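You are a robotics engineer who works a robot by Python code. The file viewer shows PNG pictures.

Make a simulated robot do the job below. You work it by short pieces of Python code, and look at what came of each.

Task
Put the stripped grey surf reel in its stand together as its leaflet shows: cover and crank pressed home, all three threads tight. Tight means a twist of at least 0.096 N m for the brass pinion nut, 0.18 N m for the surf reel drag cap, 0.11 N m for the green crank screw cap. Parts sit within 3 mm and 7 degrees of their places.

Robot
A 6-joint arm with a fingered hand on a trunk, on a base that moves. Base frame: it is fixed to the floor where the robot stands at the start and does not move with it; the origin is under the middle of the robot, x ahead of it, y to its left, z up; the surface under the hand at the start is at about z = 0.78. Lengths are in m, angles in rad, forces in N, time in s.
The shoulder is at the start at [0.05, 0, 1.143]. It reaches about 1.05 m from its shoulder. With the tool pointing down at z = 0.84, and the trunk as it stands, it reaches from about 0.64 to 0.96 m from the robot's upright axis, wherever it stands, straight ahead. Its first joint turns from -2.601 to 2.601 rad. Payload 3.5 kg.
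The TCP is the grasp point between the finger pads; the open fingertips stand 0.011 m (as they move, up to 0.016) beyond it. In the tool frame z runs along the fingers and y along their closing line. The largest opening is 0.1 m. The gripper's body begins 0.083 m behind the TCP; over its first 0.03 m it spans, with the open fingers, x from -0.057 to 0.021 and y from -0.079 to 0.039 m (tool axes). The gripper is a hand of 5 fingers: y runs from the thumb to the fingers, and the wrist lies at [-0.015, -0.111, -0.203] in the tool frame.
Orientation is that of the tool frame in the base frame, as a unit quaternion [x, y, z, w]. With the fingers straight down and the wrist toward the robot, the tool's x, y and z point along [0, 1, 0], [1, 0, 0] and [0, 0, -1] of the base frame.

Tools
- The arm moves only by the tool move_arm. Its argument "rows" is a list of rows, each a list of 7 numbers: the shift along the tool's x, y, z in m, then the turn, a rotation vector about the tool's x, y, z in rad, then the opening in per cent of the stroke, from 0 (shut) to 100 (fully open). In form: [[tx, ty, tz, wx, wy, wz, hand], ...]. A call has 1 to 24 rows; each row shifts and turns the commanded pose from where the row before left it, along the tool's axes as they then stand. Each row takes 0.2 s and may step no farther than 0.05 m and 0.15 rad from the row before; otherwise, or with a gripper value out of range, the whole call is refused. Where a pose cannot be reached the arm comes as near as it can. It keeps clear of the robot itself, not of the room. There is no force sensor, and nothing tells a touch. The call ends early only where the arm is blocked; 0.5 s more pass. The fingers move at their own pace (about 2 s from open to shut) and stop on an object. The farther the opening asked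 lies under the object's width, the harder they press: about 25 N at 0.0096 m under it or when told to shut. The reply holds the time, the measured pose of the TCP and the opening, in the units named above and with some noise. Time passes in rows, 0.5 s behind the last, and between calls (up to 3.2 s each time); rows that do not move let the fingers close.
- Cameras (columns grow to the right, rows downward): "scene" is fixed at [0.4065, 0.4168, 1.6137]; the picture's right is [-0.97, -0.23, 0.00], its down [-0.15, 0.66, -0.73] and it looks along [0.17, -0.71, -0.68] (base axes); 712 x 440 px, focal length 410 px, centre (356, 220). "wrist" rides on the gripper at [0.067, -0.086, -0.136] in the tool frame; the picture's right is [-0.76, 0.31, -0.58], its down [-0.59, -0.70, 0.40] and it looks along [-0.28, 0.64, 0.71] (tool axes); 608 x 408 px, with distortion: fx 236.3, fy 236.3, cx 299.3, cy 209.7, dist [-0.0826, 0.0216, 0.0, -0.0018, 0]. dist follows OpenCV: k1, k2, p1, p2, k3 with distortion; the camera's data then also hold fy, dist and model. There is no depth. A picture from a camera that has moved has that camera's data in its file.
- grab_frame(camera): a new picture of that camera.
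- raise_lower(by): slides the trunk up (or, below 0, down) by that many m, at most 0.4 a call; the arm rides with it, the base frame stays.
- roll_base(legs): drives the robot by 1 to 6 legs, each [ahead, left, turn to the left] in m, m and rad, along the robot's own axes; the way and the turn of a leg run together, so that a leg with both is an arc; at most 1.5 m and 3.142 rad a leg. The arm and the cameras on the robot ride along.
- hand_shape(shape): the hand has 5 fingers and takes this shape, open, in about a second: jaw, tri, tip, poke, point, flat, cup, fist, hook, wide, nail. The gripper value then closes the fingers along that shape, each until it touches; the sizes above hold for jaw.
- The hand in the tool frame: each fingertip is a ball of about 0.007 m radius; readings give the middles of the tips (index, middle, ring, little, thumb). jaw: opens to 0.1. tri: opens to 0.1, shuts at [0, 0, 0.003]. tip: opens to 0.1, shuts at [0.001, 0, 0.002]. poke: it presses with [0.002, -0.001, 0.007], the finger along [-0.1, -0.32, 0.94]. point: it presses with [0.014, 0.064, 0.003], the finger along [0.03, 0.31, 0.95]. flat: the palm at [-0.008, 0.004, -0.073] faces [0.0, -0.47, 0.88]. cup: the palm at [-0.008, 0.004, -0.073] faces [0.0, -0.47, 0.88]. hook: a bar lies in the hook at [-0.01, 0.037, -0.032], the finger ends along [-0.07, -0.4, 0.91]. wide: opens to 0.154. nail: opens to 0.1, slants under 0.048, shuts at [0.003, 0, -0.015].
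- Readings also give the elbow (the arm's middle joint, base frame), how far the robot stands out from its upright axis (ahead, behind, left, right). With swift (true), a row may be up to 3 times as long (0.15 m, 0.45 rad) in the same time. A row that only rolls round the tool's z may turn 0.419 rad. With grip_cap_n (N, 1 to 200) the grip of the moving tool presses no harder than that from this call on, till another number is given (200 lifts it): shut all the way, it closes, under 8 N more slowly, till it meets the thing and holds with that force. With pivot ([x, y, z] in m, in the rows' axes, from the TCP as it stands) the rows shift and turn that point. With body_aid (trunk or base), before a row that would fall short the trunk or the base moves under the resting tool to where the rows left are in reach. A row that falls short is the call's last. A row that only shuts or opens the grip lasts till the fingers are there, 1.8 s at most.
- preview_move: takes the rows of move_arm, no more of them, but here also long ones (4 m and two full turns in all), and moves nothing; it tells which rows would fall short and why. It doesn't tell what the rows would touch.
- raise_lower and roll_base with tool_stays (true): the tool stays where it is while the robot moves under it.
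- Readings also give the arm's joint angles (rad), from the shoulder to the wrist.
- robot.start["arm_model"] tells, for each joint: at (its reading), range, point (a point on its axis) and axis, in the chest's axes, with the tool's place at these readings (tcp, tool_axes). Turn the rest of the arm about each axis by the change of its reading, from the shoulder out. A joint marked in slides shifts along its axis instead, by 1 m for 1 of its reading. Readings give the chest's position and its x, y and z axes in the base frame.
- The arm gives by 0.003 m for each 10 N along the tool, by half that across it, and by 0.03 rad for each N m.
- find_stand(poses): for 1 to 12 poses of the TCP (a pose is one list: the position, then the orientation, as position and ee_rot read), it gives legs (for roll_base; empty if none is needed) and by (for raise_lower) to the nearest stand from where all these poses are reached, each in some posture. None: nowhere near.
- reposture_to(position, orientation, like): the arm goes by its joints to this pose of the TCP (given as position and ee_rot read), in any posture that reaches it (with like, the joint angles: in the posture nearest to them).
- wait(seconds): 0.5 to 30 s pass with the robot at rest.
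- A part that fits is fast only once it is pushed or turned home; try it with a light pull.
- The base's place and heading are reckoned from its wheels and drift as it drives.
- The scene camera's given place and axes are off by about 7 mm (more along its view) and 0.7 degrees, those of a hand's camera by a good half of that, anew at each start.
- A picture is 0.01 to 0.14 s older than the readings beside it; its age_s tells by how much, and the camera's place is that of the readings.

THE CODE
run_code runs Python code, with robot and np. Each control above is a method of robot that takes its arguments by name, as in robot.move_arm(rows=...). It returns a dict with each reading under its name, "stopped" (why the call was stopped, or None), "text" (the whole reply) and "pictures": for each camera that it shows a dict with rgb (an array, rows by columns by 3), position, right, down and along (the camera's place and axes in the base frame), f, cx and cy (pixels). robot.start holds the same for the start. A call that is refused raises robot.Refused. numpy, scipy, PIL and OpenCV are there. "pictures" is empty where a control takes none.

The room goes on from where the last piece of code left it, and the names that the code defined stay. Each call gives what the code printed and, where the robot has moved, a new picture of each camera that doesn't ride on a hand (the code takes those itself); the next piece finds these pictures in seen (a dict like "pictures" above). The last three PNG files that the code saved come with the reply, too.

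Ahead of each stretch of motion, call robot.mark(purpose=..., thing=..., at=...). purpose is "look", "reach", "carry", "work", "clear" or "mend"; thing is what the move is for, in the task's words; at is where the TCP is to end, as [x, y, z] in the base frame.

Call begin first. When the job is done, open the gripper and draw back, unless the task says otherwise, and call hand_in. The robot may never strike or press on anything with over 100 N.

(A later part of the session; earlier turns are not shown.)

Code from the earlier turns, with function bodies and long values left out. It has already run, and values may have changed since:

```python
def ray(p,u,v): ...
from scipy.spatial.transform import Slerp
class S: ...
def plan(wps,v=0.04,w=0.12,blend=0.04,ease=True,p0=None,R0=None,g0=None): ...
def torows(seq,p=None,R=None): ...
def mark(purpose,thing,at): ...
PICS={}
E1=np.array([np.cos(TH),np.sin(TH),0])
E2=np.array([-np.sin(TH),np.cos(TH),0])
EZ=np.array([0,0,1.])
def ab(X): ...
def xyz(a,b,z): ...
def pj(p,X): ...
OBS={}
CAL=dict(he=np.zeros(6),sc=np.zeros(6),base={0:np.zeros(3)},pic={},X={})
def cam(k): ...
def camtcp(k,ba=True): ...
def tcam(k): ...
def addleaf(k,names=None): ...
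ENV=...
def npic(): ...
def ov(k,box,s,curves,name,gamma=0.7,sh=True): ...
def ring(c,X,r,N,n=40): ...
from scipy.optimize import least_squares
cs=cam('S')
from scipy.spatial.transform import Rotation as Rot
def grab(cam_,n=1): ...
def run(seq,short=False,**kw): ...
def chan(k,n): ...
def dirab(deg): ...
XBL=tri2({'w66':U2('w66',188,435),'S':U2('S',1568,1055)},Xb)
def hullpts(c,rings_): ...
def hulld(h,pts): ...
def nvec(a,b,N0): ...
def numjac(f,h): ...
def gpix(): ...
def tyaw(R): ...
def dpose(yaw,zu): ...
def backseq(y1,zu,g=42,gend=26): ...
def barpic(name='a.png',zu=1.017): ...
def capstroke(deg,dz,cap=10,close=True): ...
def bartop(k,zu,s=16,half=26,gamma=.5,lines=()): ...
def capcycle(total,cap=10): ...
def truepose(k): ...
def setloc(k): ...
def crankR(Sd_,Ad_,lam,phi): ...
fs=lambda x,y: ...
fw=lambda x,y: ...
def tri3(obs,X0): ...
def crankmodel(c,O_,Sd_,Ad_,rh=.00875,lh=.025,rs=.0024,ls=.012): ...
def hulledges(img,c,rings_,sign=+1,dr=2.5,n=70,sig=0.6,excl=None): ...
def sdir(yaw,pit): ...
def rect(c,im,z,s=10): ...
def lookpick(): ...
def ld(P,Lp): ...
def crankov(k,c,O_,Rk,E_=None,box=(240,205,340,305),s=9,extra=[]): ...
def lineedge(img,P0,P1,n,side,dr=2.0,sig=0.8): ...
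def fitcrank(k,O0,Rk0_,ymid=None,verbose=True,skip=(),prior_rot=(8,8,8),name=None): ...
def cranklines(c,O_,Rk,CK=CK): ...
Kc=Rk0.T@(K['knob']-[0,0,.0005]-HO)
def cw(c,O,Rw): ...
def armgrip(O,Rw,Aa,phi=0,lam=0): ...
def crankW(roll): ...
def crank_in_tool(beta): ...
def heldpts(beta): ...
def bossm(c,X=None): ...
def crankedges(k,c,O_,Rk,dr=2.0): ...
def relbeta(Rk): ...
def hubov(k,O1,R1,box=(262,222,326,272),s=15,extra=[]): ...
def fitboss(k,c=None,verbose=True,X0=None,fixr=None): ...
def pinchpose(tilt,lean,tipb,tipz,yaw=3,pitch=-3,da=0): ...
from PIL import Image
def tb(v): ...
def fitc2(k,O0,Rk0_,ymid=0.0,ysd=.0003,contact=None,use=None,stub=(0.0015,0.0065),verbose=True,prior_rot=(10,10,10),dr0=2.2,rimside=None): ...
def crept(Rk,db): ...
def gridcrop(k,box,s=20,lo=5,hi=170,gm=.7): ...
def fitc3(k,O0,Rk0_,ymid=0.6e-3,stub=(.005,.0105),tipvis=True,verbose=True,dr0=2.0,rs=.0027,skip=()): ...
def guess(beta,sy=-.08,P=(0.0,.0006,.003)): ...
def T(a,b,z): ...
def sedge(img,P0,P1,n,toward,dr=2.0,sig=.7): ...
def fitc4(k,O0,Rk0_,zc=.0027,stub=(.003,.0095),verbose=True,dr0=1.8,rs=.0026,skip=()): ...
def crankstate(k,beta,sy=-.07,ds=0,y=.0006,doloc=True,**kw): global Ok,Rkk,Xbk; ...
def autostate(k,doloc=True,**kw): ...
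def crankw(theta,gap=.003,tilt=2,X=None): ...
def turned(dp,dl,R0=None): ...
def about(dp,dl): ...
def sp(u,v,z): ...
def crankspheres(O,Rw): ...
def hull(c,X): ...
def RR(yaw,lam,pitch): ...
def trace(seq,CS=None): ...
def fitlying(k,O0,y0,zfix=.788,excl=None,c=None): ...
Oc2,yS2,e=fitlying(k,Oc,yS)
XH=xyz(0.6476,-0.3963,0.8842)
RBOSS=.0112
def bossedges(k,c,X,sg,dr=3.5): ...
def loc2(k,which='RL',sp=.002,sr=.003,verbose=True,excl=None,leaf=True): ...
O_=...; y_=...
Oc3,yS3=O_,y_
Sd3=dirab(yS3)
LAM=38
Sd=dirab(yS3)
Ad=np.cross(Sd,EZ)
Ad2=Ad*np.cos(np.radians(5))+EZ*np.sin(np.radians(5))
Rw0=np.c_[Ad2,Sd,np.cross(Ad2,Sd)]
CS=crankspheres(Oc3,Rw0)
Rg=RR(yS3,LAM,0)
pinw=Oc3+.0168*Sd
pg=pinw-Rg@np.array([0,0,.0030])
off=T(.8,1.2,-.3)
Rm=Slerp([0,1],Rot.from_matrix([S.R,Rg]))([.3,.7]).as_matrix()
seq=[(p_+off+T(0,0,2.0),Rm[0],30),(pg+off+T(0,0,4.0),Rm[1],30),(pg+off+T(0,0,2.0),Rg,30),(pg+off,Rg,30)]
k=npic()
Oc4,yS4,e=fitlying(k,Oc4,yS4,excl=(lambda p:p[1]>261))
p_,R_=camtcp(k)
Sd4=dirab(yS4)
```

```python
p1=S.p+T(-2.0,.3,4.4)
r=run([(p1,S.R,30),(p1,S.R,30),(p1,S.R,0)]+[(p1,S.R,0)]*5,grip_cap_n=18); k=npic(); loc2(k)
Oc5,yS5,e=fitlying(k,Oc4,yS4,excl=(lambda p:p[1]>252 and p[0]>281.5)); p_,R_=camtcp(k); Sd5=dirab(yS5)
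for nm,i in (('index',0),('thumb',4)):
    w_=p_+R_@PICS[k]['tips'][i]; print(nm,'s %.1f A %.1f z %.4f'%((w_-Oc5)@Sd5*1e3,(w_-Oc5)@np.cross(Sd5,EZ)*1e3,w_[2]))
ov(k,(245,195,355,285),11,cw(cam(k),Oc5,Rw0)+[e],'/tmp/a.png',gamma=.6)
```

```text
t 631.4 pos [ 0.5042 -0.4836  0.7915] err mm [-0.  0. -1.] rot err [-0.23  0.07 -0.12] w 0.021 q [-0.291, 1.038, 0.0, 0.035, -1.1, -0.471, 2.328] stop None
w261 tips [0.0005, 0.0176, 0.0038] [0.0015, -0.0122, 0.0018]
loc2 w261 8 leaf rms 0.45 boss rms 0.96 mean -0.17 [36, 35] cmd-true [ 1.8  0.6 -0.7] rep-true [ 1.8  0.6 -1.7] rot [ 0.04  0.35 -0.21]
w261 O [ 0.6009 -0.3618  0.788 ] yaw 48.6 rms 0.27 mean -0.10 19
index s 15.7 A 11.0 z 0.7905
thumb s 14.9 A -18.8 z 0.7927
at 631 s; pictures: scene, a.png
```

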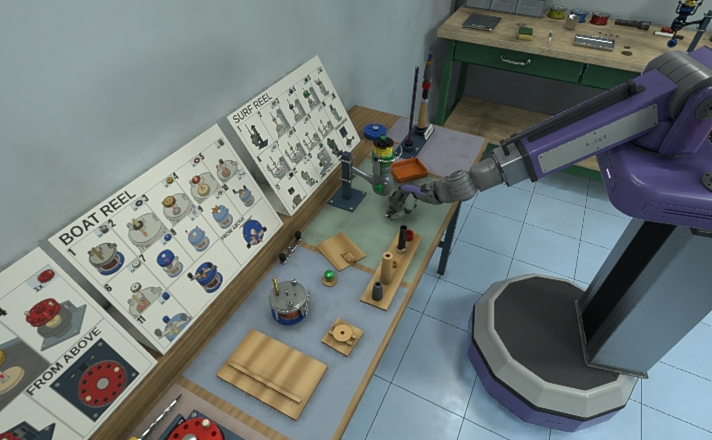

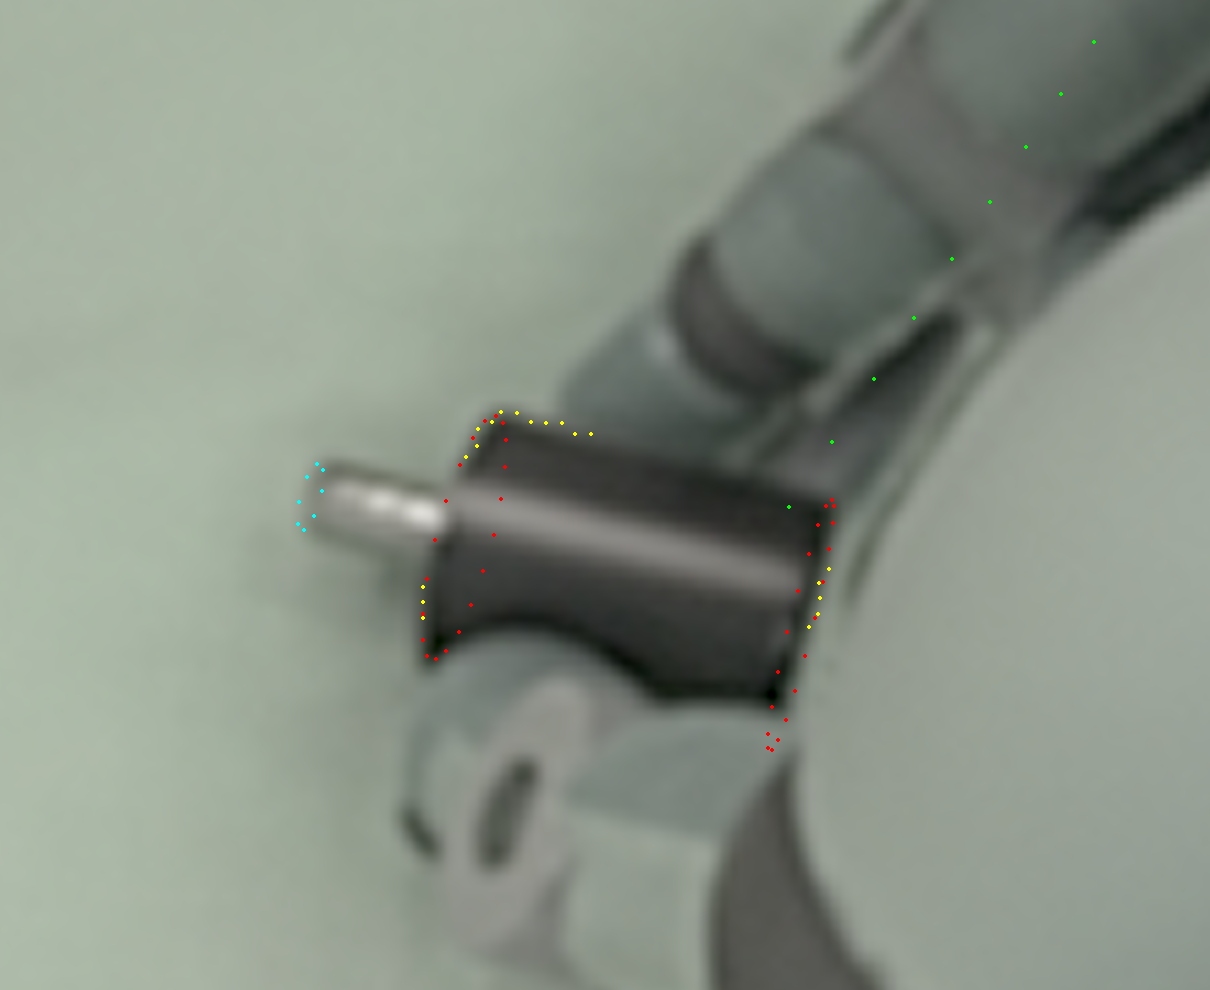

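```python
def fithub(k,O0,Rk0_,ymid=None,excl=None,verbose=True,dr=2.2,stub=True,ysd=.0003):
    "held crank (face hidden): hull of the hub plus the stub's sides, in the tool frame"
    c=tcam(k); tp=PICS[k]['tips']; ym=(tp[0,1]+tp[4,1])/2 if ymid is None else ymid
    im=np.clip(PICS[k]['rgb'],0,255).astype(np.float32); gl=im.mean(2); x=np.zeros(6); Pp=O0+.016*Rk0_[:,1]
    def pose(x):
        Rk=Rk0_@Rot.from_rotvec(np.radians(x[3:])).as_matrix(); return Pp+Rk0_@x[:3]*1e-3-0.016*Rk[:,1],Rk
    rr=lambda O,Rk:[(O,.009,Rk[:,1]),(O+.025*Rk[:,1],.009,Rk[:,1])]
    for it in range(4):
        O_,Rk=pose(x); us=pj(c,(O_+.028*Rk[:,1])[None])[0]; ua=pj(c,(O_+.003*Rk[:,1]+.009*Rk[:,0])[None])[0]
        e=hulledges(gl,c,rr(O_,Rk),sign=+1,dr=dr if it<2 else 1.3,n=110,excl=lambda p:np.linalg.norm(p-us)<5.5 or (p[1]>us[1]+8 and p[0]>us[0]-1 and p[0]<ua[0]-6) or p[1]>us[1]+15 or (excl is not None and excl(p)))
        def f(x):
            O_,Rk=pose(x); return np.r_[hulld(hullpts(c,rr(O_,Rk)),e)/.3,((O_+.016*Rk[:,1])[1]-ym)/ysd,x[:3]/5,x[3:]/np.array([8,.1,8])]
        s=least_squares(f,x,jac=numjac(f,np.array([.05]*3+[.2]*3)),loss='soft_l1'); x=s.x
    O_,Rk=pose(x)
    if verbose: print(k,'ym %.1f'%(ym*1e3),'pinch',((O_+.016*Rk[:,1])*1e3).round(1),'tip',((O_+.037*Rk[:,1])*1e3).round(1),'S',Rk[:,1].round(3),'beta %.1f'%relbeta(Rk),'rms %.2f'%(s.fun[:-7].std()*.3),len(e),'sd',np.sqrt(np.diag(np.linalg.inv(s.jac.T@s.jac))).round(1))
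    return O_,Rk,e
k='w261'; p_,R_=camtcp(k)
Ow_=Oc5+(cam(k)['position']-Oc5)*(.0075/.175)
Rk0=crank_in_tool(38); Oh,Rh,e=fithub(k,R_.T@(Ow_-p_),Rk0)
ov(k,(262,215,335,275),15,cw(tcam(k),Oh,Rh)[:2]+[e],'/tmp/a.png',gamma=.6)
PINt=Oh+.016*Rh[:,1]
def hp(P,R): return (P-R@PINt+off,R)
off=T(1.0,1.2,-.5)
P0=p_+R_@PINt
wps=[(*hp(P0-.010*Sd+.016*EZ,RR(yS5,36,5)),0,.02),(*hp(xyz(.596,-.392,.830),RR(56,32,18)),0,.035),(*hp(xyz(.604,-.424,.857),RR(70,33,34)),0,.035),(*hp(xyz(.638,-.438,.880),RR(87,39,58)),0,.03),(*hp(XH-.031*E2,RR(90,42,75)),0,.02)]
seq=plan(wps,w=.14); print(len(seq))
def heldclear(seq,Ot,Rt_,off=0):
    for p,R,g in seq:
        CS=crankspheres(p-off+R@Ot,R@Rt_); Wp=np.array([c_ for c_,_,_ in CS]); A=np.c_[Wp@E1,Wp@E2,Wp[:,2]]; rs=np.array([r_ for _,r_,_ in CS])
        o=sorted((round((f(A)-rs).min()*1e3),n,CS[(f(A)-rs).argmin()][2]) for n,f in ENV.items()); print('   crank',o[:2])
Rh5=Rh@Rot.from_rotvec([0,np.radians(-5),0]).as_matrix(); print('A world z',(R_@Rh5[:,0])[2])
trace([(p-off,R,18) for p,R,g in seq]); heldclear(seq,Oh,Rh,off)
pv=robot.preview_move(rows=torows(seq)); print(pv['text'][:160])
```

```text
w261 ym 2.7 pinch [1.8 2.7 1. ] tip [19.3  2.  12.6] S [ 0.834 -0.036  0.551] beta 33.5 rms 0.28 37 sd [0.3 0.1 0.4 0.6 0.1 0.6]
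13
A world z 0.0884362997444997
[-0.27  1.07  0.    0.03 -0.94 -0.48  2.19] 0.0 0 ('', '') body -2 index
[-0.22  1.12  0.    0.01 -0.61 -0.49  1.84] 0.0 0 ('', '') body 3 index
[-0.13  1.16  0.    0.01 -0.23 -0.53  1.41] 0.0 0 ('', '') body 10 index
[-0.05  1.2   0.    0.01  0.06 -0.64  1.09] 0.0 0 ('', '') body 16 index
[ 0.02  1.24  0.    0.03  0.25 -0.77  0.85] 0.0 0 ('', '') body 22 index
[ 0.09  1.27  0.    0.05  0.37 -0.92  0.69] 0.0 0 ('', '') boss 27 index
[ 0.13  1.3   0.    0.07  0.44 -1.08  0.61] 0.0 0 ('', '') boss 27 index
[ 0.16  1.32  0.    0.11  0.48 -1.24  0.57] 0.0 0 ('', '') boss 28 thumb
[ 0.19  1.34  0.    0.14  0.51 -1.38  0.55] 0.0 0 ('', '') boss 27 thumb
[ 0.2   1.34  0.    0.18  0.54 -1.52  0.53] 0.0 0 ('', '') boss 32 thumb
[ 0.2   1.34  0.    0.21  0.56 -1.64  0.58] 0.0 0 ('', '') boss 30 thumb
[ 0.2   1.33  0.    0.24  0.58 -1.74  0.65] 0.0 0 ('', '') boss 25 thumb
[ 0.2   1.33  0.    0.25  0.6  -1.78  0.68] 0.0 0 ('', '') boss 23 thumb
   crank [(0, 'table', 'knob'), (29, 'body', 'hub')]
   crank [(8, 'table', 'knob'), (18, 'body', 'hub')]
   crank [(10, 'body', 'hub'), (13, 'table', 'knob')]
   crank [(5, 'body', 'stub'), (17, 'table', 'knob')]
   crank [(5, 'body', 'stub'), (14, 'tray', 'knob')]
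   crank [(9, 'tray', 'knob'), (14, 'body', 'stub')]
   crank [(8, 'tray', 'knob'), (20, 'body', 'stub')]
   crank [(7, 'tray', 'knob'), (17, 'boss', 'stub')]
   crank [(9, 'tray', 'knob'), (15, 'boss', 'stub')]
   crank [(11, 'tray', 'knob'), (18, 'boss', 'stub')]
   crank [(13, 'tray', 'knob'), (16, 'boss', 'stub')]
   crank [(11, 'boss', 'stub'), (17, 'tray', 'knob')]
   crank [(9, 'boss', 'stub'), (19, 'body', 'stub')]
every row is in reach
fingertips at the last pose, as now bent (base frame): [[0.521, -0.568, 0.869], [0.532, -0.612, 0.91], [0.523, -0.626, 0.912], [0.522, -0.
at 631 s; pictures: scene, a.png
```

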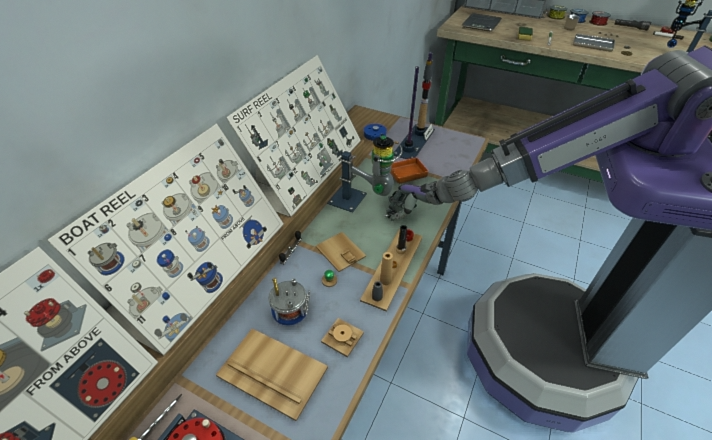

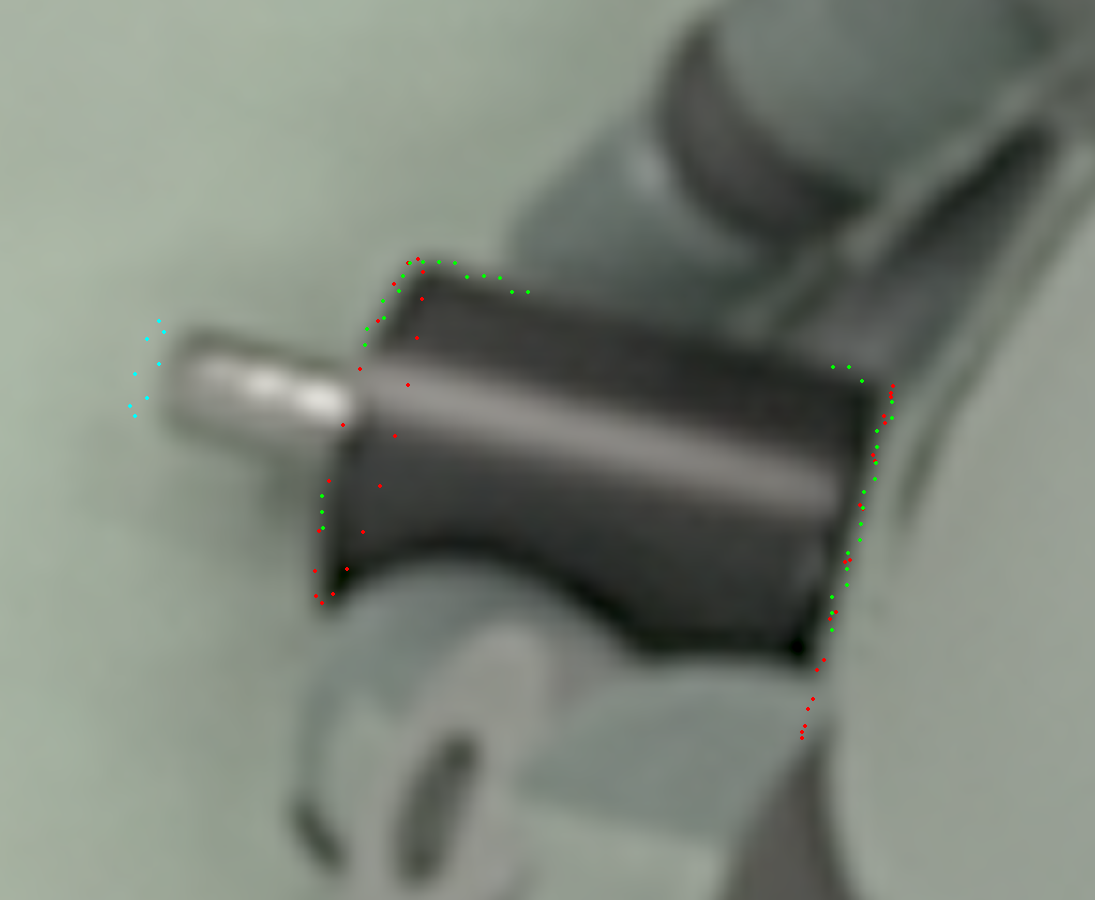

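```python
wps=[(*hp(P0-.010*Sd+.016*EZ,RR(yS5,36,5)),0,.02),(*hp(xyz(.595,-.392,.832),RR(56,32,18)),0,.035),(*hp(xyz(.606,-.425,.864),RR(70,33,35)),0,.035),(*hp(xyz(.638,-.437,.888),RR(87,39,58)),0,.03),(*hp(XH-.031*E2,RR(90,42,76)),0,.02)]
seq=plan(wps,w=.14); print(len(seq)); heldclear(seq[3:9],Oh,Rh,off)
pv=robot.preview_move(rows=torows(seq)); print(pv['text'][:60])
if 'every row is in reach' in pv['text']:
    mark('carry','crank',seq[-1][0])
    r=run(seq); k=npic(); CAL['pic'][k]=np.zeros(6); c=cam(k)
    ov(k,(225,180,365,295),9,bossm(c,XH)+cw(tcam(k),Oh,Rh),'/tmp/a.png',gamma=.6)
    Image.fromarray(np.clip(PICS[k]['rgb'],0,255).astype(np.uint8)).resize((1216,816)).save('/tmp/b.png')
```

```text
13
   crank [(3, 'body', 'stub'), (19, 'table', 'knob')]
   crank [(5, 'body', 'stub'), (15, 'tray', 'knob')]
   crank [(12, 'tray', 'knob'), (14, 'body', 'stub')]
   crank [(12, 'tray', 'knob'), (20, 'boss', 'hub')]
   crank [(12, 'tray', 'knob'), (13, 'boss', 'stub')]
   crank [(14, 'tray', 'knob'), (15, 'boss', 'stub')]
every row is in reach
fingertips at the last pose, as now be
t 634.4 pos [ 0.5255 -0.5725  0.8861] err mm [ 0.8 -0.4 -0.1] rot err [-0.15  0.11  0.09] w 0.019 q [0.195, 1.328, 0.0, 0.251, 0.595, -1.798, 0.686] stop None
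w262 tips [-0.0004, 0.0192, 0.0039] [-0.0005, -0.0105, 0.0022]
at 634 s; pictures: scene, a.png, b.png
```

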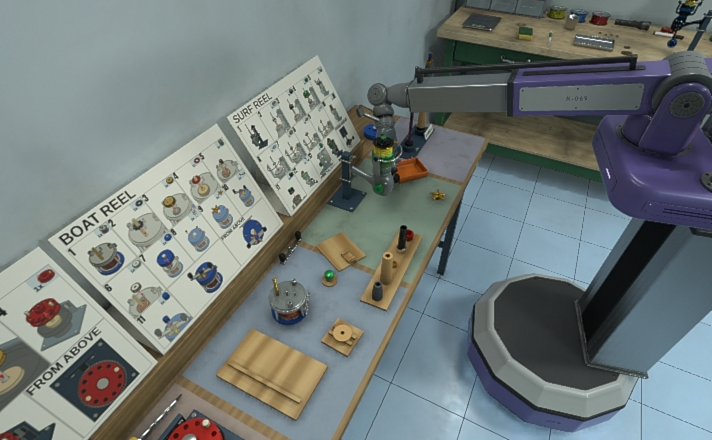

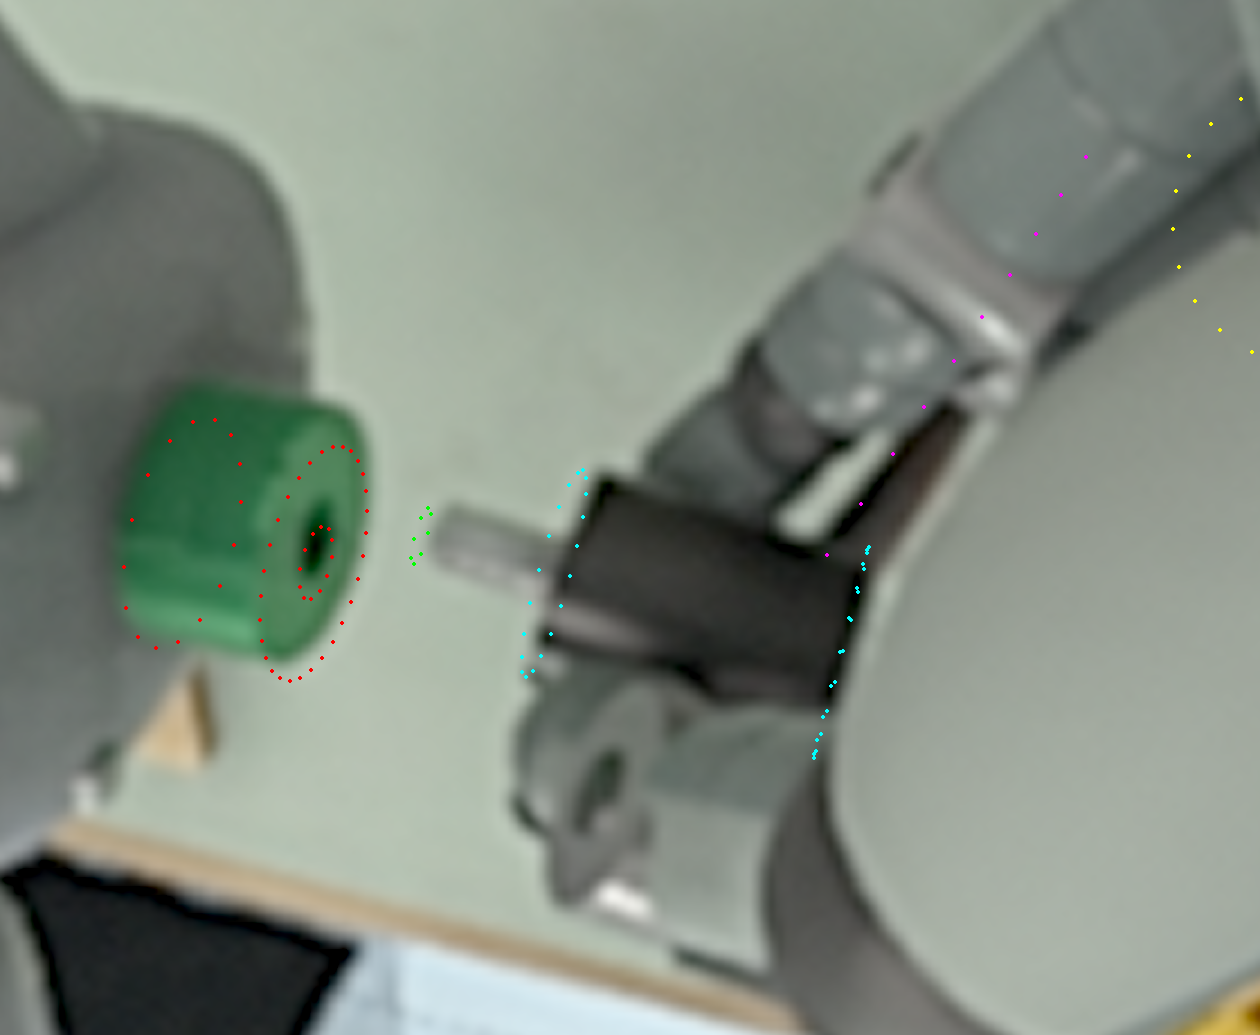

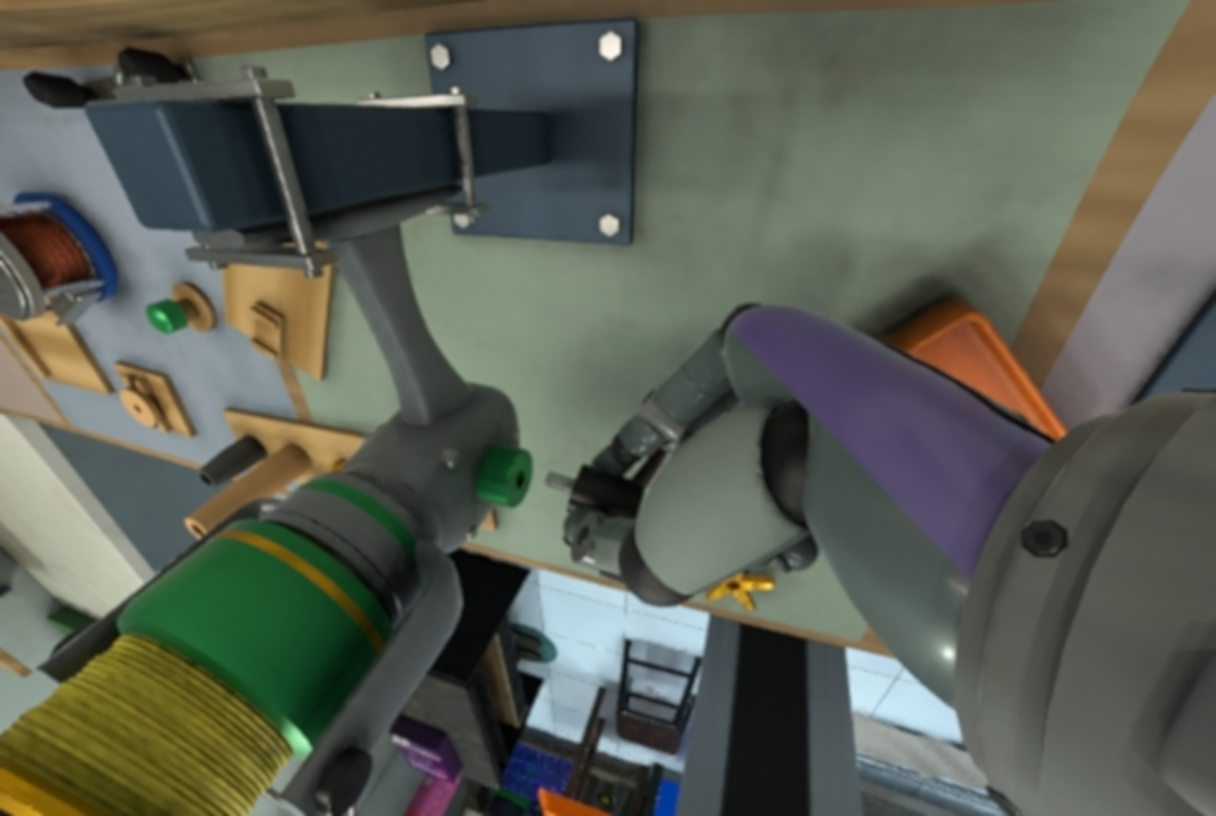

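```python
sc=grab('scene',8); PICS['s'+k]=sc
ov(sc,(365,150,425,205),18,[np.vstack([pj(cs,(lambda O,R:(O+R@Kc)[None])(*crankw(th,gap=.022,tilt=0))) for th in range(-20,41,10)])],'/tmp/b.png',gamma=.6)
print([n for n in CAL['X'] if n[0] not in 'LM'])
for n in CAL['X']:
    if n[0] not in 'LM': print(n,ab(CAL['X'][n]).round(4),pj(cam(k),CAL['X'][n][None])[0].round(1))
```

```text
['scFR', 'scFL', 'scBL', 'scBR', 'shafttop', 'housing', 'gear', 'washerL', 'washerS', 'nut', 'bearing', 'star', 'cover', 'clutch', 'rhole', 'roller', 'hingeL', 'armR', 'armL', 'rpScrewFL']
scFR [ 0.7281 -0.4035  0.787 ] [305.2 113.3]
scFL [ 0.7282 -0.3233  0.7872] [230.9 109.2]
scBL [ 0.7979 -0.3234  0.7865] [221.   29.1]
scBR [ 0.7996 -0.4026  0.7819] [306.8  22.7]
shafttop [ 0.6535 -0.3636  1.0276] [-15.7 470.5]
housing [ 0.6535 -0.3637  0.9272] [188.1 264.6]
gear [0.5707 0.2114 0.7914] [ 22.2 181.5]
washerL [0.5731 0.1673 0.7897] [ 35.3 182.9]
washerS [0.6444 0.2145 0.7895] [ -3.1 146.2]
nut [0.6208 0.1581 0.7958] [ 18.9 162.3]
bearing [0.6818 0.1678 0.7949] [ -7.8 128.3]
star [ 0.5145 -0.4937  0.7967] [366.6 293.1]
cover [ 0.7913 -0.6048  0.797 ] [645.   21.8]
clutch [ 0.5036 -0.6203  0.7943] [466.6 320.6]
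rhole [ 0.5781 -0.7661  0.8046] [709.  335.4]
roller [ 0.583  -0.8136  0.8482] [1341.9  575.5]
hingeL [ 0.5551 -0.7297  0.8416] [661.4 377.1]
armR [ 0.5999 -0.8011  0.8474] [1337.4  537.8]
armL [ 0.5582 -0.7338  0.8468] [685.7 388. ]
rpScrewFL [ 0.6625 -0.653   0.7893] [577.6 218.4]
at 634 s; pictures: b.png
```

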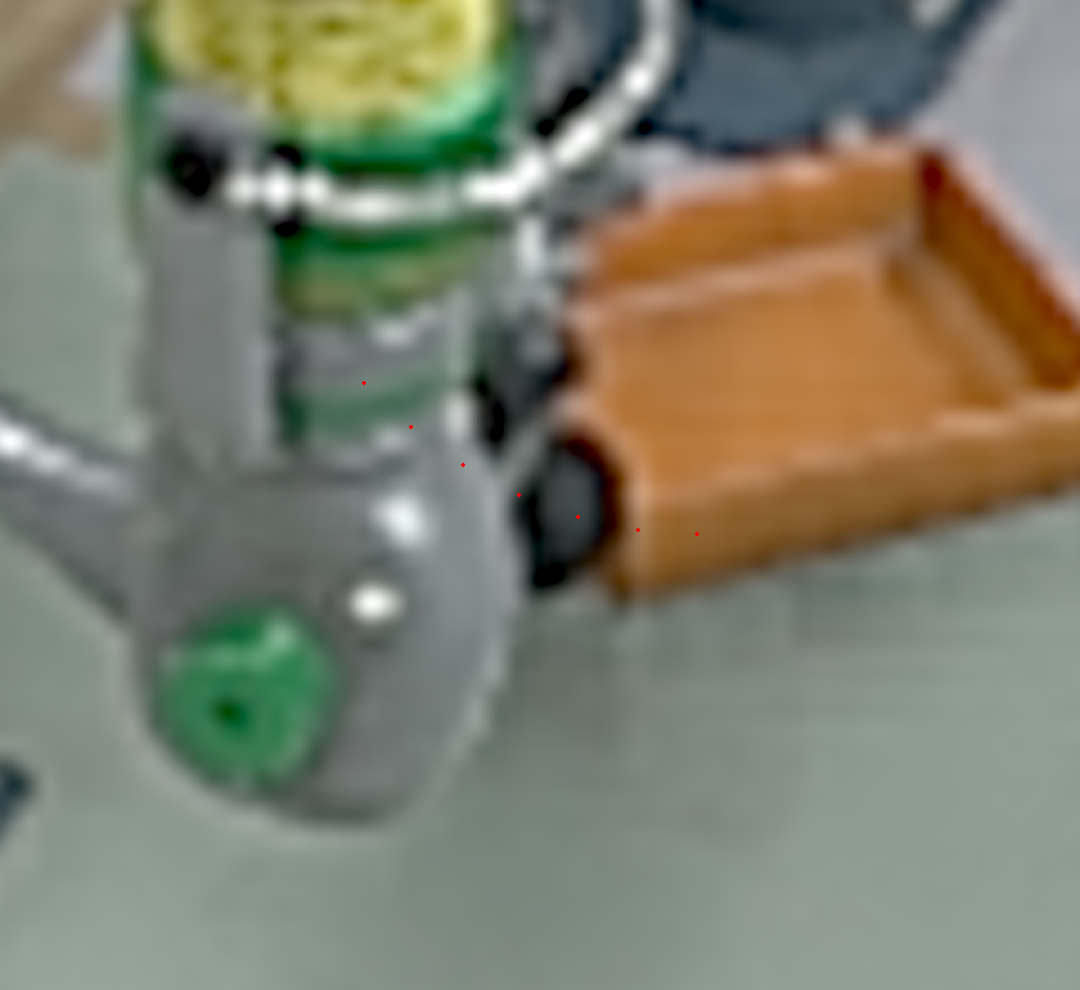

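```python
def blob(k,u,r=7,thr=.5):
    gl=np.clip(PICS[k]['rgb'],0,255).astype(np.float32).mean(2); u=np.array(u,float)
    for it in range(4):
        v0,u0=int(round(u[1]))-r,int(round(u[0]))-r; sub=gl[v0:v0+2*r+1,u0:u0+2*r+1]; yy,xx=np.mgrid[v0:v0+2*r+1,u0:u0+2*r+1]
        m=np.hypot(xx-u[0],yy-u[1])<=r+.5; lo,hi=np.percentile(sub[m],15),np.percentile(sub[m],90); w=np.clip((sub-lo)/(hi-lo)*2.5-.75,0,1)*m
        u=np.array([(w*xx).sum(),(w*yy).sum()])/w.sum()
    return u
# the bolts, again from the well-localised pictures at this stand
BX={}
for nm in ('scFR','scFL','scBL','scBR'):
    ob={}
    for kk in ['w236','w237','w239','w246','w250','w255','w256','w258','w259','w231']:
        c=cam(kk); u=pj(c,CAL['X'][nm][None])[0]
        if 8<u[0]<600 and 8<u[1]<400: ob[kk]=u.round(0)
    print(nm,ob)
def loc3(k,sp=.002,sr=.003,names=('scFR','scBL','scBR'),verbose=True,excl=None):
    x=np.array(CAL['pic'].get(k,np.zeros(6)),float); CAL['pic'][k]=x
    X=np.array([BOLT[n] for n in names]); uv=np.array([blob(k,u,r=8) for u in pj(cam(k),X)])
    for it in range(4):
        CAL['pic'][k]=x; c=cam(k); rr,e=bossedges(k,c,XH,1,dr=4.5 if it<2 else 1.8)
        if excl: e=np.array([p for p in e if not excl(p)])
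        def f(x):
            CAL['pic'][k]=x; c=cam(k); return np.r_[((pj(c,X)-uv)/.5).ravel(),hulld(hullpts(c,rr),e)/.6,x[:3]/sp,x[3:]/sr]
        s=least_squares(f,x,jac=numjac(f,np.array([5e-5]*3+[2e-4]*3)),loss='soft_l1',x_scale=.001); x=s.x
    f(x); p_,R_=camtcp(k); n=2*len(X)
    if verbose: print('loc3',k,'bolts',(s.fun[:n]*.5).round(1),'boss rms %.2f mean %.2f'%(s.fun[n:-6].std()*.6,s.fun[n:-6].mean()*.6),len(e),'cmd-true',(tb(PICS[k]['cp']-p_)*1e3).round(1),'rep-true',(tb(PICS[k]['tcp']-p_)*1e3).round(1),'rot',np.degrees(x[3:]).round(2))
    return e
BOLT={'scFR':xyz(.7281,-.4035,.787),'scFL':xyz(.7282,-.3233,.787),'scBL':xyz(.7979,-.3234,.787),'scBR':xyz(.7978,-.4036,.787)}
eb=loc3(k)
Oh2,Rh2,e=fithub(k,Oh-.001*Rh[:,1],crept(Rh,4))
p_,R_=camtcp(k); Ow=p_+R_@Oh2; Rw=R_@Rh2
print('S',tb(Rw[:,1]).round(3),'tip',(tb(Ow+.037*Rw[:,1]-XH)*1e3).round(1),'pinch',(tb(Ow+.016*Rw[:,1]-XH)*1e3).round(1)); v=XH-cam(k)['position']; print('ray',tb(v/np.linalg.norm(v)).round(3))
ov(k,(232,212,330,268),18,[np.vstack([ring(cam(k),XH,RBOSS,E2,40),ring(cam(k),XH,.0031,E2,14)])]+cw(tcam(k),Oh2,Rh2)[:2]+[e,eb],'/tmp/a.png',gamma=.6)
```

```text
scFR {'w236': array([301., 220.]), 'w237': array([298., 224.]), 'w239': array([284., 222.]), 'w246': array([287., 222.]), 'w250': array([291., 227.]), 'w255': array([329., 166.]), 'w256': array([330., 166.]), 'w258': array([300., 156.]), 'w259': array([303., 152.]), 'w231': array([466., 195.])}
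scFL {'w236': array([240., 204.]), 'w237': array([238., 205.]), 'w239': array([226., 196.]), 'w246': array([231., 194.]), 'w250': array([236., 199.]), 'w255': array([265., 149.]), 'w256': array([265., 149.]), 'w258': array([232., 176.]), 'w259': array([235., 169.]), 'w231': array([421., 193.])}
scBL {'w236': array([262., 170.]), 'w237': array([258., 169.]), 'w239': array([248., 162.]), 'w246': array([256., 162.]), 'w250': array([260., 167.]), 'w255': array([280.,  92.]), 'w256': array([280.,  91.]), 'w258': array([222., 147.]), 'w259': array([224., 139.]), 'w231': array([398., 157.])}
scBR {'w236': array([315., 183.]), 'w237': array([310., 187.]), 'w239': array([298., 186.]), 'w246': array([304., 187.]), 'w250': array([307., 192.]), 'w255': array([346., 105.]), 'w256': array([347., 105.]), 'w258': array([279., 134.]), 'w259': array([282., 128.]), 'w231': array([437., 163.])}
loc3 w262 bolts [-0.1 -0.7  0.3 -0.2  0.   0.3] boss rms 0.26 mean 0.10 15 cmd-true [-0.6  2.7 -0.8] rep-true [ 0.2  2.5 -0.9] rot [-0.06  0.07 -0.09]
w262 ym 4.3 pinch [-0.2  4.3  2.4] tip [17.5  4.4 13.8] S [0.842 0.003 0.54 ] beta 32.7 rms 0.34 36 sd [0.3 0.1 0.5 0.7 0.1 0.7]
S [0.158 0.987 0.03 ] tip [  3.  -12.4  -1.2] pinch [ -0.3 -33.1  -1.8]
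ray [-0.632  0.393 -0.668]
at 634 s; pictures: a.png
```

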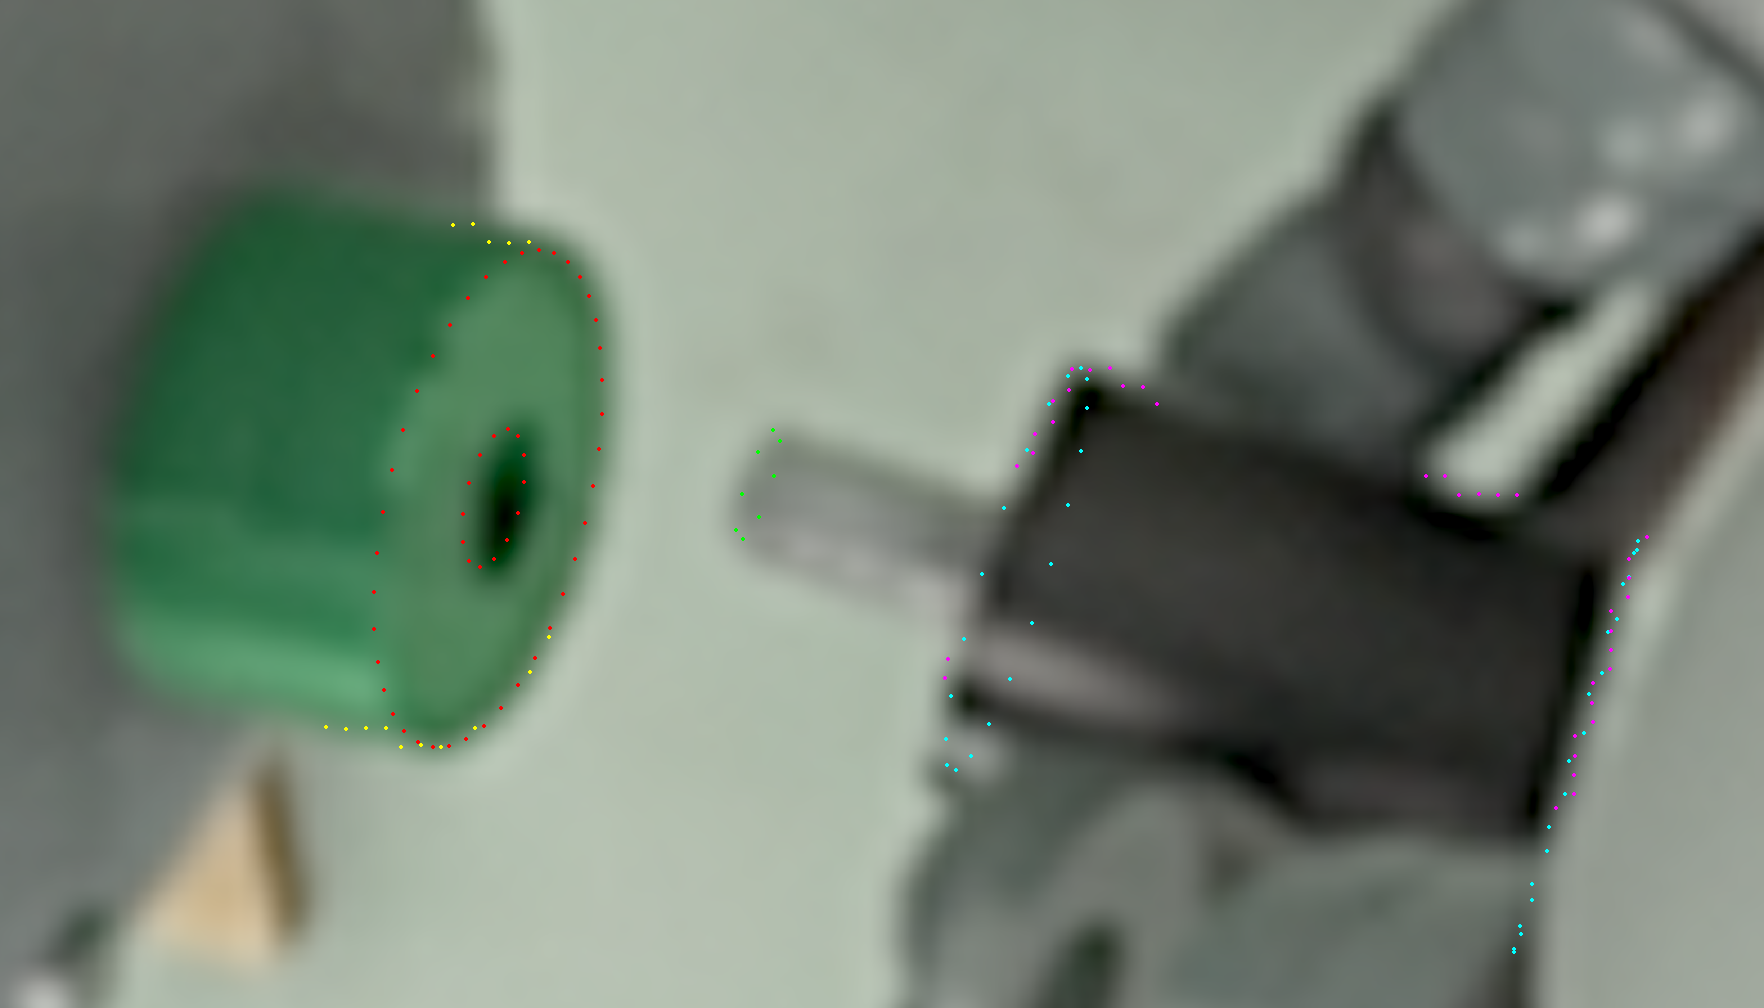

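```python
LS=.0113
def fitc5(k,O0,Rk0_,stub=(.004,.0095),tipvis=True,zp=(.0012,.0008),bp=None,dr0=1.8,verbose=True,skip=()):
    c=tcam(k); x=np.zeros(6); Pp=O0+0.016*Rk0_[:,1]; tp=PICS[k]['tips']; ym=(tp[0,1]+tp[4,1])/2
    im=np.clip(PICS[k]['rgb'],0,255).astype(np.float32); gl=im.mean(2); gg=im[...,1]; lg=np.log(gl+15)*80
    def pose(x):
        Rk=Rk0_@Rot.from_rotvec(np.radians(x[3:])).as_matrix(); return Pp+Rk0_@x[:3]*1e-3-0.016*Rk[:,1],Rk
    def lines(O_,Rk):
        A_,S_,U_=Rk.T; sg=np.sign(np.cross(O_-c['position'],S_)@A_); L={}
        def sil(s0,s1,r,s2):
            out=[]
            for t in (s0,s1):
                X=O_+t*S_; e=np.cross(X-c['position'],S_); out.append(X+s2*r*e/np.linalg.norm(e))
            return pj(c,np.array(out))
        L['hubTop']=sil(.006,.0235,.009,sg); L['stubTop']=sil(.025+stub[0],.025+stub[1],.0027,sg); L['stubBot']=sil(.025+stub[0],.025+stub[1],.0027,-sg)
        X=O_+.025*S_; v=X-c['position']; e=np.cross(v,S_); e*=sg/np.linalg.norm(e); n=np.cross(S_,e); n*=np.sign(n@v); f_=1 if v@S_<0 else -1
        rim=lambda a:X+a*e+f_*np.sqrt(.009**2-a*a)*n
        L['rim1']=pj(c,np.array([rim(.0078),rim(.0058)])); L['rim1b']=pj(c,np.array([rim(.0055),rim(.0038)])); L['rim2']=pj(c,np.array([rim(-.0042),rim(-.006)]))
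        if tipvis:
            X=O_+(.025+LS)*S_+f_*.002*n; L['tip']=pj(c,np.array([X+.001*e,X-.001*e]))
        for n_ in skip: L.pop(n_,None)
        return L
    rt=np.array([1.,.3]); dn=np.array([-.3,1.])
    sp={'hubTop':(14,gl,dn),'stubTop':(6,gg,dn),'stubBot':(6,gg,-dn),'rim1':(3,gl,rt),'rim1b':(3,gl,rt),'rim2':(3,gl,rt),'tip':(2,gg,rt)}
    for it in range(4):
        O_,Rk=pose(x); L=lines(O_,Rk)
        E_={n:sedge(sp[n][1],l[0],l[1],sp[n][0],sp[n][2],(dr0 if it<2 else 1.2)) for n,l in L.items()}; E_={n:e for n,e in E_.items() if len(e)}
        def f(x):
            O_,Rk=pose(x); L=lines(O_,Rk); P_=O_+0.016*Rk[:,1]
            return np.r_[np.concatenate([ld(e,L[n])/0.25 for n,e in E_.items()]),(P_[1]-ym)/.0005,(P_[2]-zp[0])/zp[1],0 if bp is None else (relbeta(Rk)-bp[0])/bp[1],x[:3]/4,x[3:]/np.array([10,.1,10])]
        s=least_squares(f,x,jac=numjac(f,np.array([.05]*3+[.2]*3)),loss='soft_l1'); x=s.x
    O_,Rk=pose(x); tip=O_+(.025+LS)*Rk[:,1]
    if verbose: print(k,'ym %.1f'%(ym*1e3),'pinch',np.round((O_+.016*Rk[:,1])*1e3,1),'tip',np.round(tip*1e3,1),'S',np.round(Rk[:,1],3),'beta %.1f'%relbeta(Rk),'sd',np.sqrt(np.diag(np.linalg.inv(s.jac.T@s.jac))).round(1),{n:(len(e),float(ld(e,lines(O_,Rk)[n]).mean().round(2))) for n,e in E_.items()})
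    return O_,Rk,[np.vstack(list(E_.values())),np.vstack([np.linspace(l[0],l[1],10) for l in lines(O_,Rk).values()]),np.vstack([ring(c,O_+.025*Rk[:,1],.009,Rk[:,1],30),ring(c,tip,.0027,Rk[:,1],10)])]
def holeblob(k,u,r=5):
    gl=np.clip(PICS[k]['rgb'],0,255).astype(np.float32)[...,1]; u=np.array(u,float)
    for it in range(3):
        v0,u0=int(round(u[1]))-r,int(round(u[0]))-r; sub=gl[v0:v0+2*r+1,u0:u0+2*r+1]; yy,xx=np.mgrid[v0:v0+2*r+1,u0:u0+2*r+1]
        m=np.hypot((xx-u[0])*1.5,yy-u[1])<=r+.5; w=np.clip(np.percentile(sub[m],75)-8-sub,0,None)*m; u=np.array([(w*xx).sum(),(w*yy).sum()])/w.sum()
    return u
def report(k,O_,Rk,X=None):
    X=XH if X is None else X; p_,R_=camtcp(k); Ow=p_+R_@O_; Rw=R_@Rk
    print('  S',tb(Rw[:,1]).round(3),'tip',(tb(Ow+(.025+LS)*Rw[:,1]-X)*1e3).round(1),'pinch',(tb(Ow+.016*Rw[:,1]-X)*1e3).round(1)); return Ow,Rw
O5,R5,cv=fitc5(k,Oh2,crept(Rh2,3))
c=cam(k); uh=holeblob(k,pj(c,XH[None])[0]); print('hole px',uh,pj(c,XH[None])[0])
d=ray(c,*uh); XH2=c['position']+d*((XH-c['position'])@d); print('hole shift',tb(XH2-XH)*1e3)
report(k,O5,R5,XH2)
ov(k,(232,212,330,268),18,cv+[np.vstack([ring(c,XH2,RBOSS,E2,40),ring(c,XH2,.0031,E2,14)])],'/tmp/a.png',gamma=.6)
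```

```text
w262 ym 4.3 pinch [1.1 3.  1.2] tip [19.1  1.8 10.4] S [ 0.89  -0.056  0.453] beta 27.0 sd [0.5 0.2 0.8 1.2 0.1 0.9] {'hubTop': (14, -0.0), 'stubTop': (6, -0.16), 'stubBot': (5, 0.48), 'rim1': (3, 0.25), 'rim1b': (3, 0.08), 'rim2': (3, -0.34), 'tip': (2, -0.06)}
hole px [259.5802 239.7698] [258.9698 239.1961]
hole shift [-0.4002 -0.5309  0.0697]
  S [0.237 0.965 0.111] tip [  6.3 -12.8   2. ] pinch [  1.5 -32.4  -0.2]
at 634 s; pictures: a.png
```

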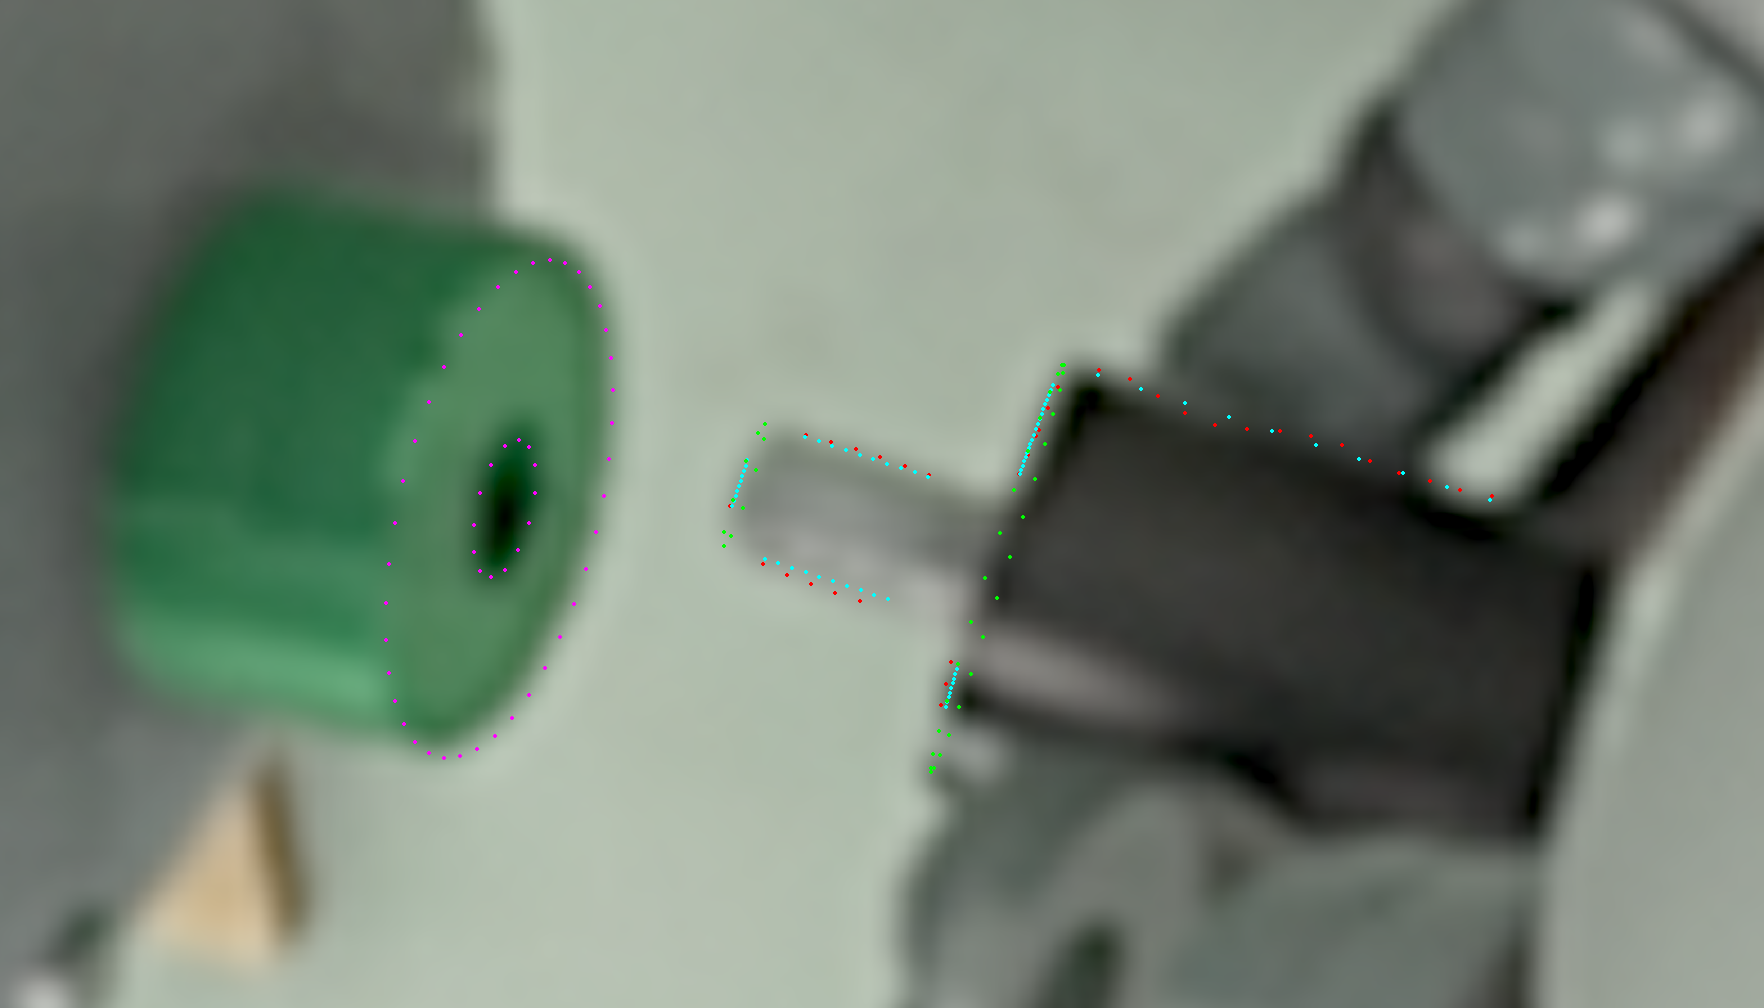

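```python
p0=S.p.copy()
seq=[(p0+T(*d),S.R,0) for d in [(-2.5,3.5,-.2),(-4.2,7.5,-.3),(-4.4,9.6,-.3)]]
r=run(seq); k=npic(); eb=loc3(k)
def cstate(k,O0,R0,**kw):
    global O5,R5,XH2
    O5,R5,cv=fitc5(k,O0,R0,**kw); c=cam(k); report(k,O5,R5,XH2)
    ov(k,(245,212,330,268),20,cv+[np.vstack([ring(c,XH2,RBOSS,E2,40),ring(c,XH2,.0031,E2,14)])],'/tmp/a.png',gamma=.6)
    gridcrop(k,(256,220,304,260),s=28,lo=15,hi=190,gm=.8).save('/tmp/b.png')
cstate(k,O5,R5,tipvis=False,stub=(.003,.007),bp=(27.5,1.5))
```

```text
t 635.3 pos [ 0.5229 -0.5618  0.8865] err mm [ 0.1 -0.1  0.6] rot err [-0.25  0.09  0.26] w 0.0191 q [0.182, 1.328, 0.0, 0.246, 0.6, -1.787, 0.695] stop None
w263 tips [-0.0004, 0.0192, 0.0039] [-0.0005, -0.0105, 0.0022]
loc3 w263 bolts [-0.1 -0.5  0.3 -0.2 -0.   0.3] boss rms 0.34 mean -0.10 6 cmd-true [-0.1  3.  -0.8] rep-true [ 0.   3.  -0.3] rot [-0.04  0.03 -0.06]
w263 ym 4.3 pinch [0.5 3.7 2.1] tip [18.3  2.9 11.8] S [ 0.877 -0.039  0.478] beta 28.6 sd [0.7 0.2 1.  1.7 0.1 1.1] {'hubTop': (14, 0.04), 'stubTop': (6, 0.08), 'stubBot': (3, -0.12), 'rim1': (3, 0.11), 'rim1b': (3, 0.05), 'rim2': (3, -0.19)}
  S [0.213 0.973 0.088] tip [ 0.  -3.2  0.4] pinch [ -4.3 -22.9  -1.4]
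at 635 s; pictures: scene, a.png, b.png
```

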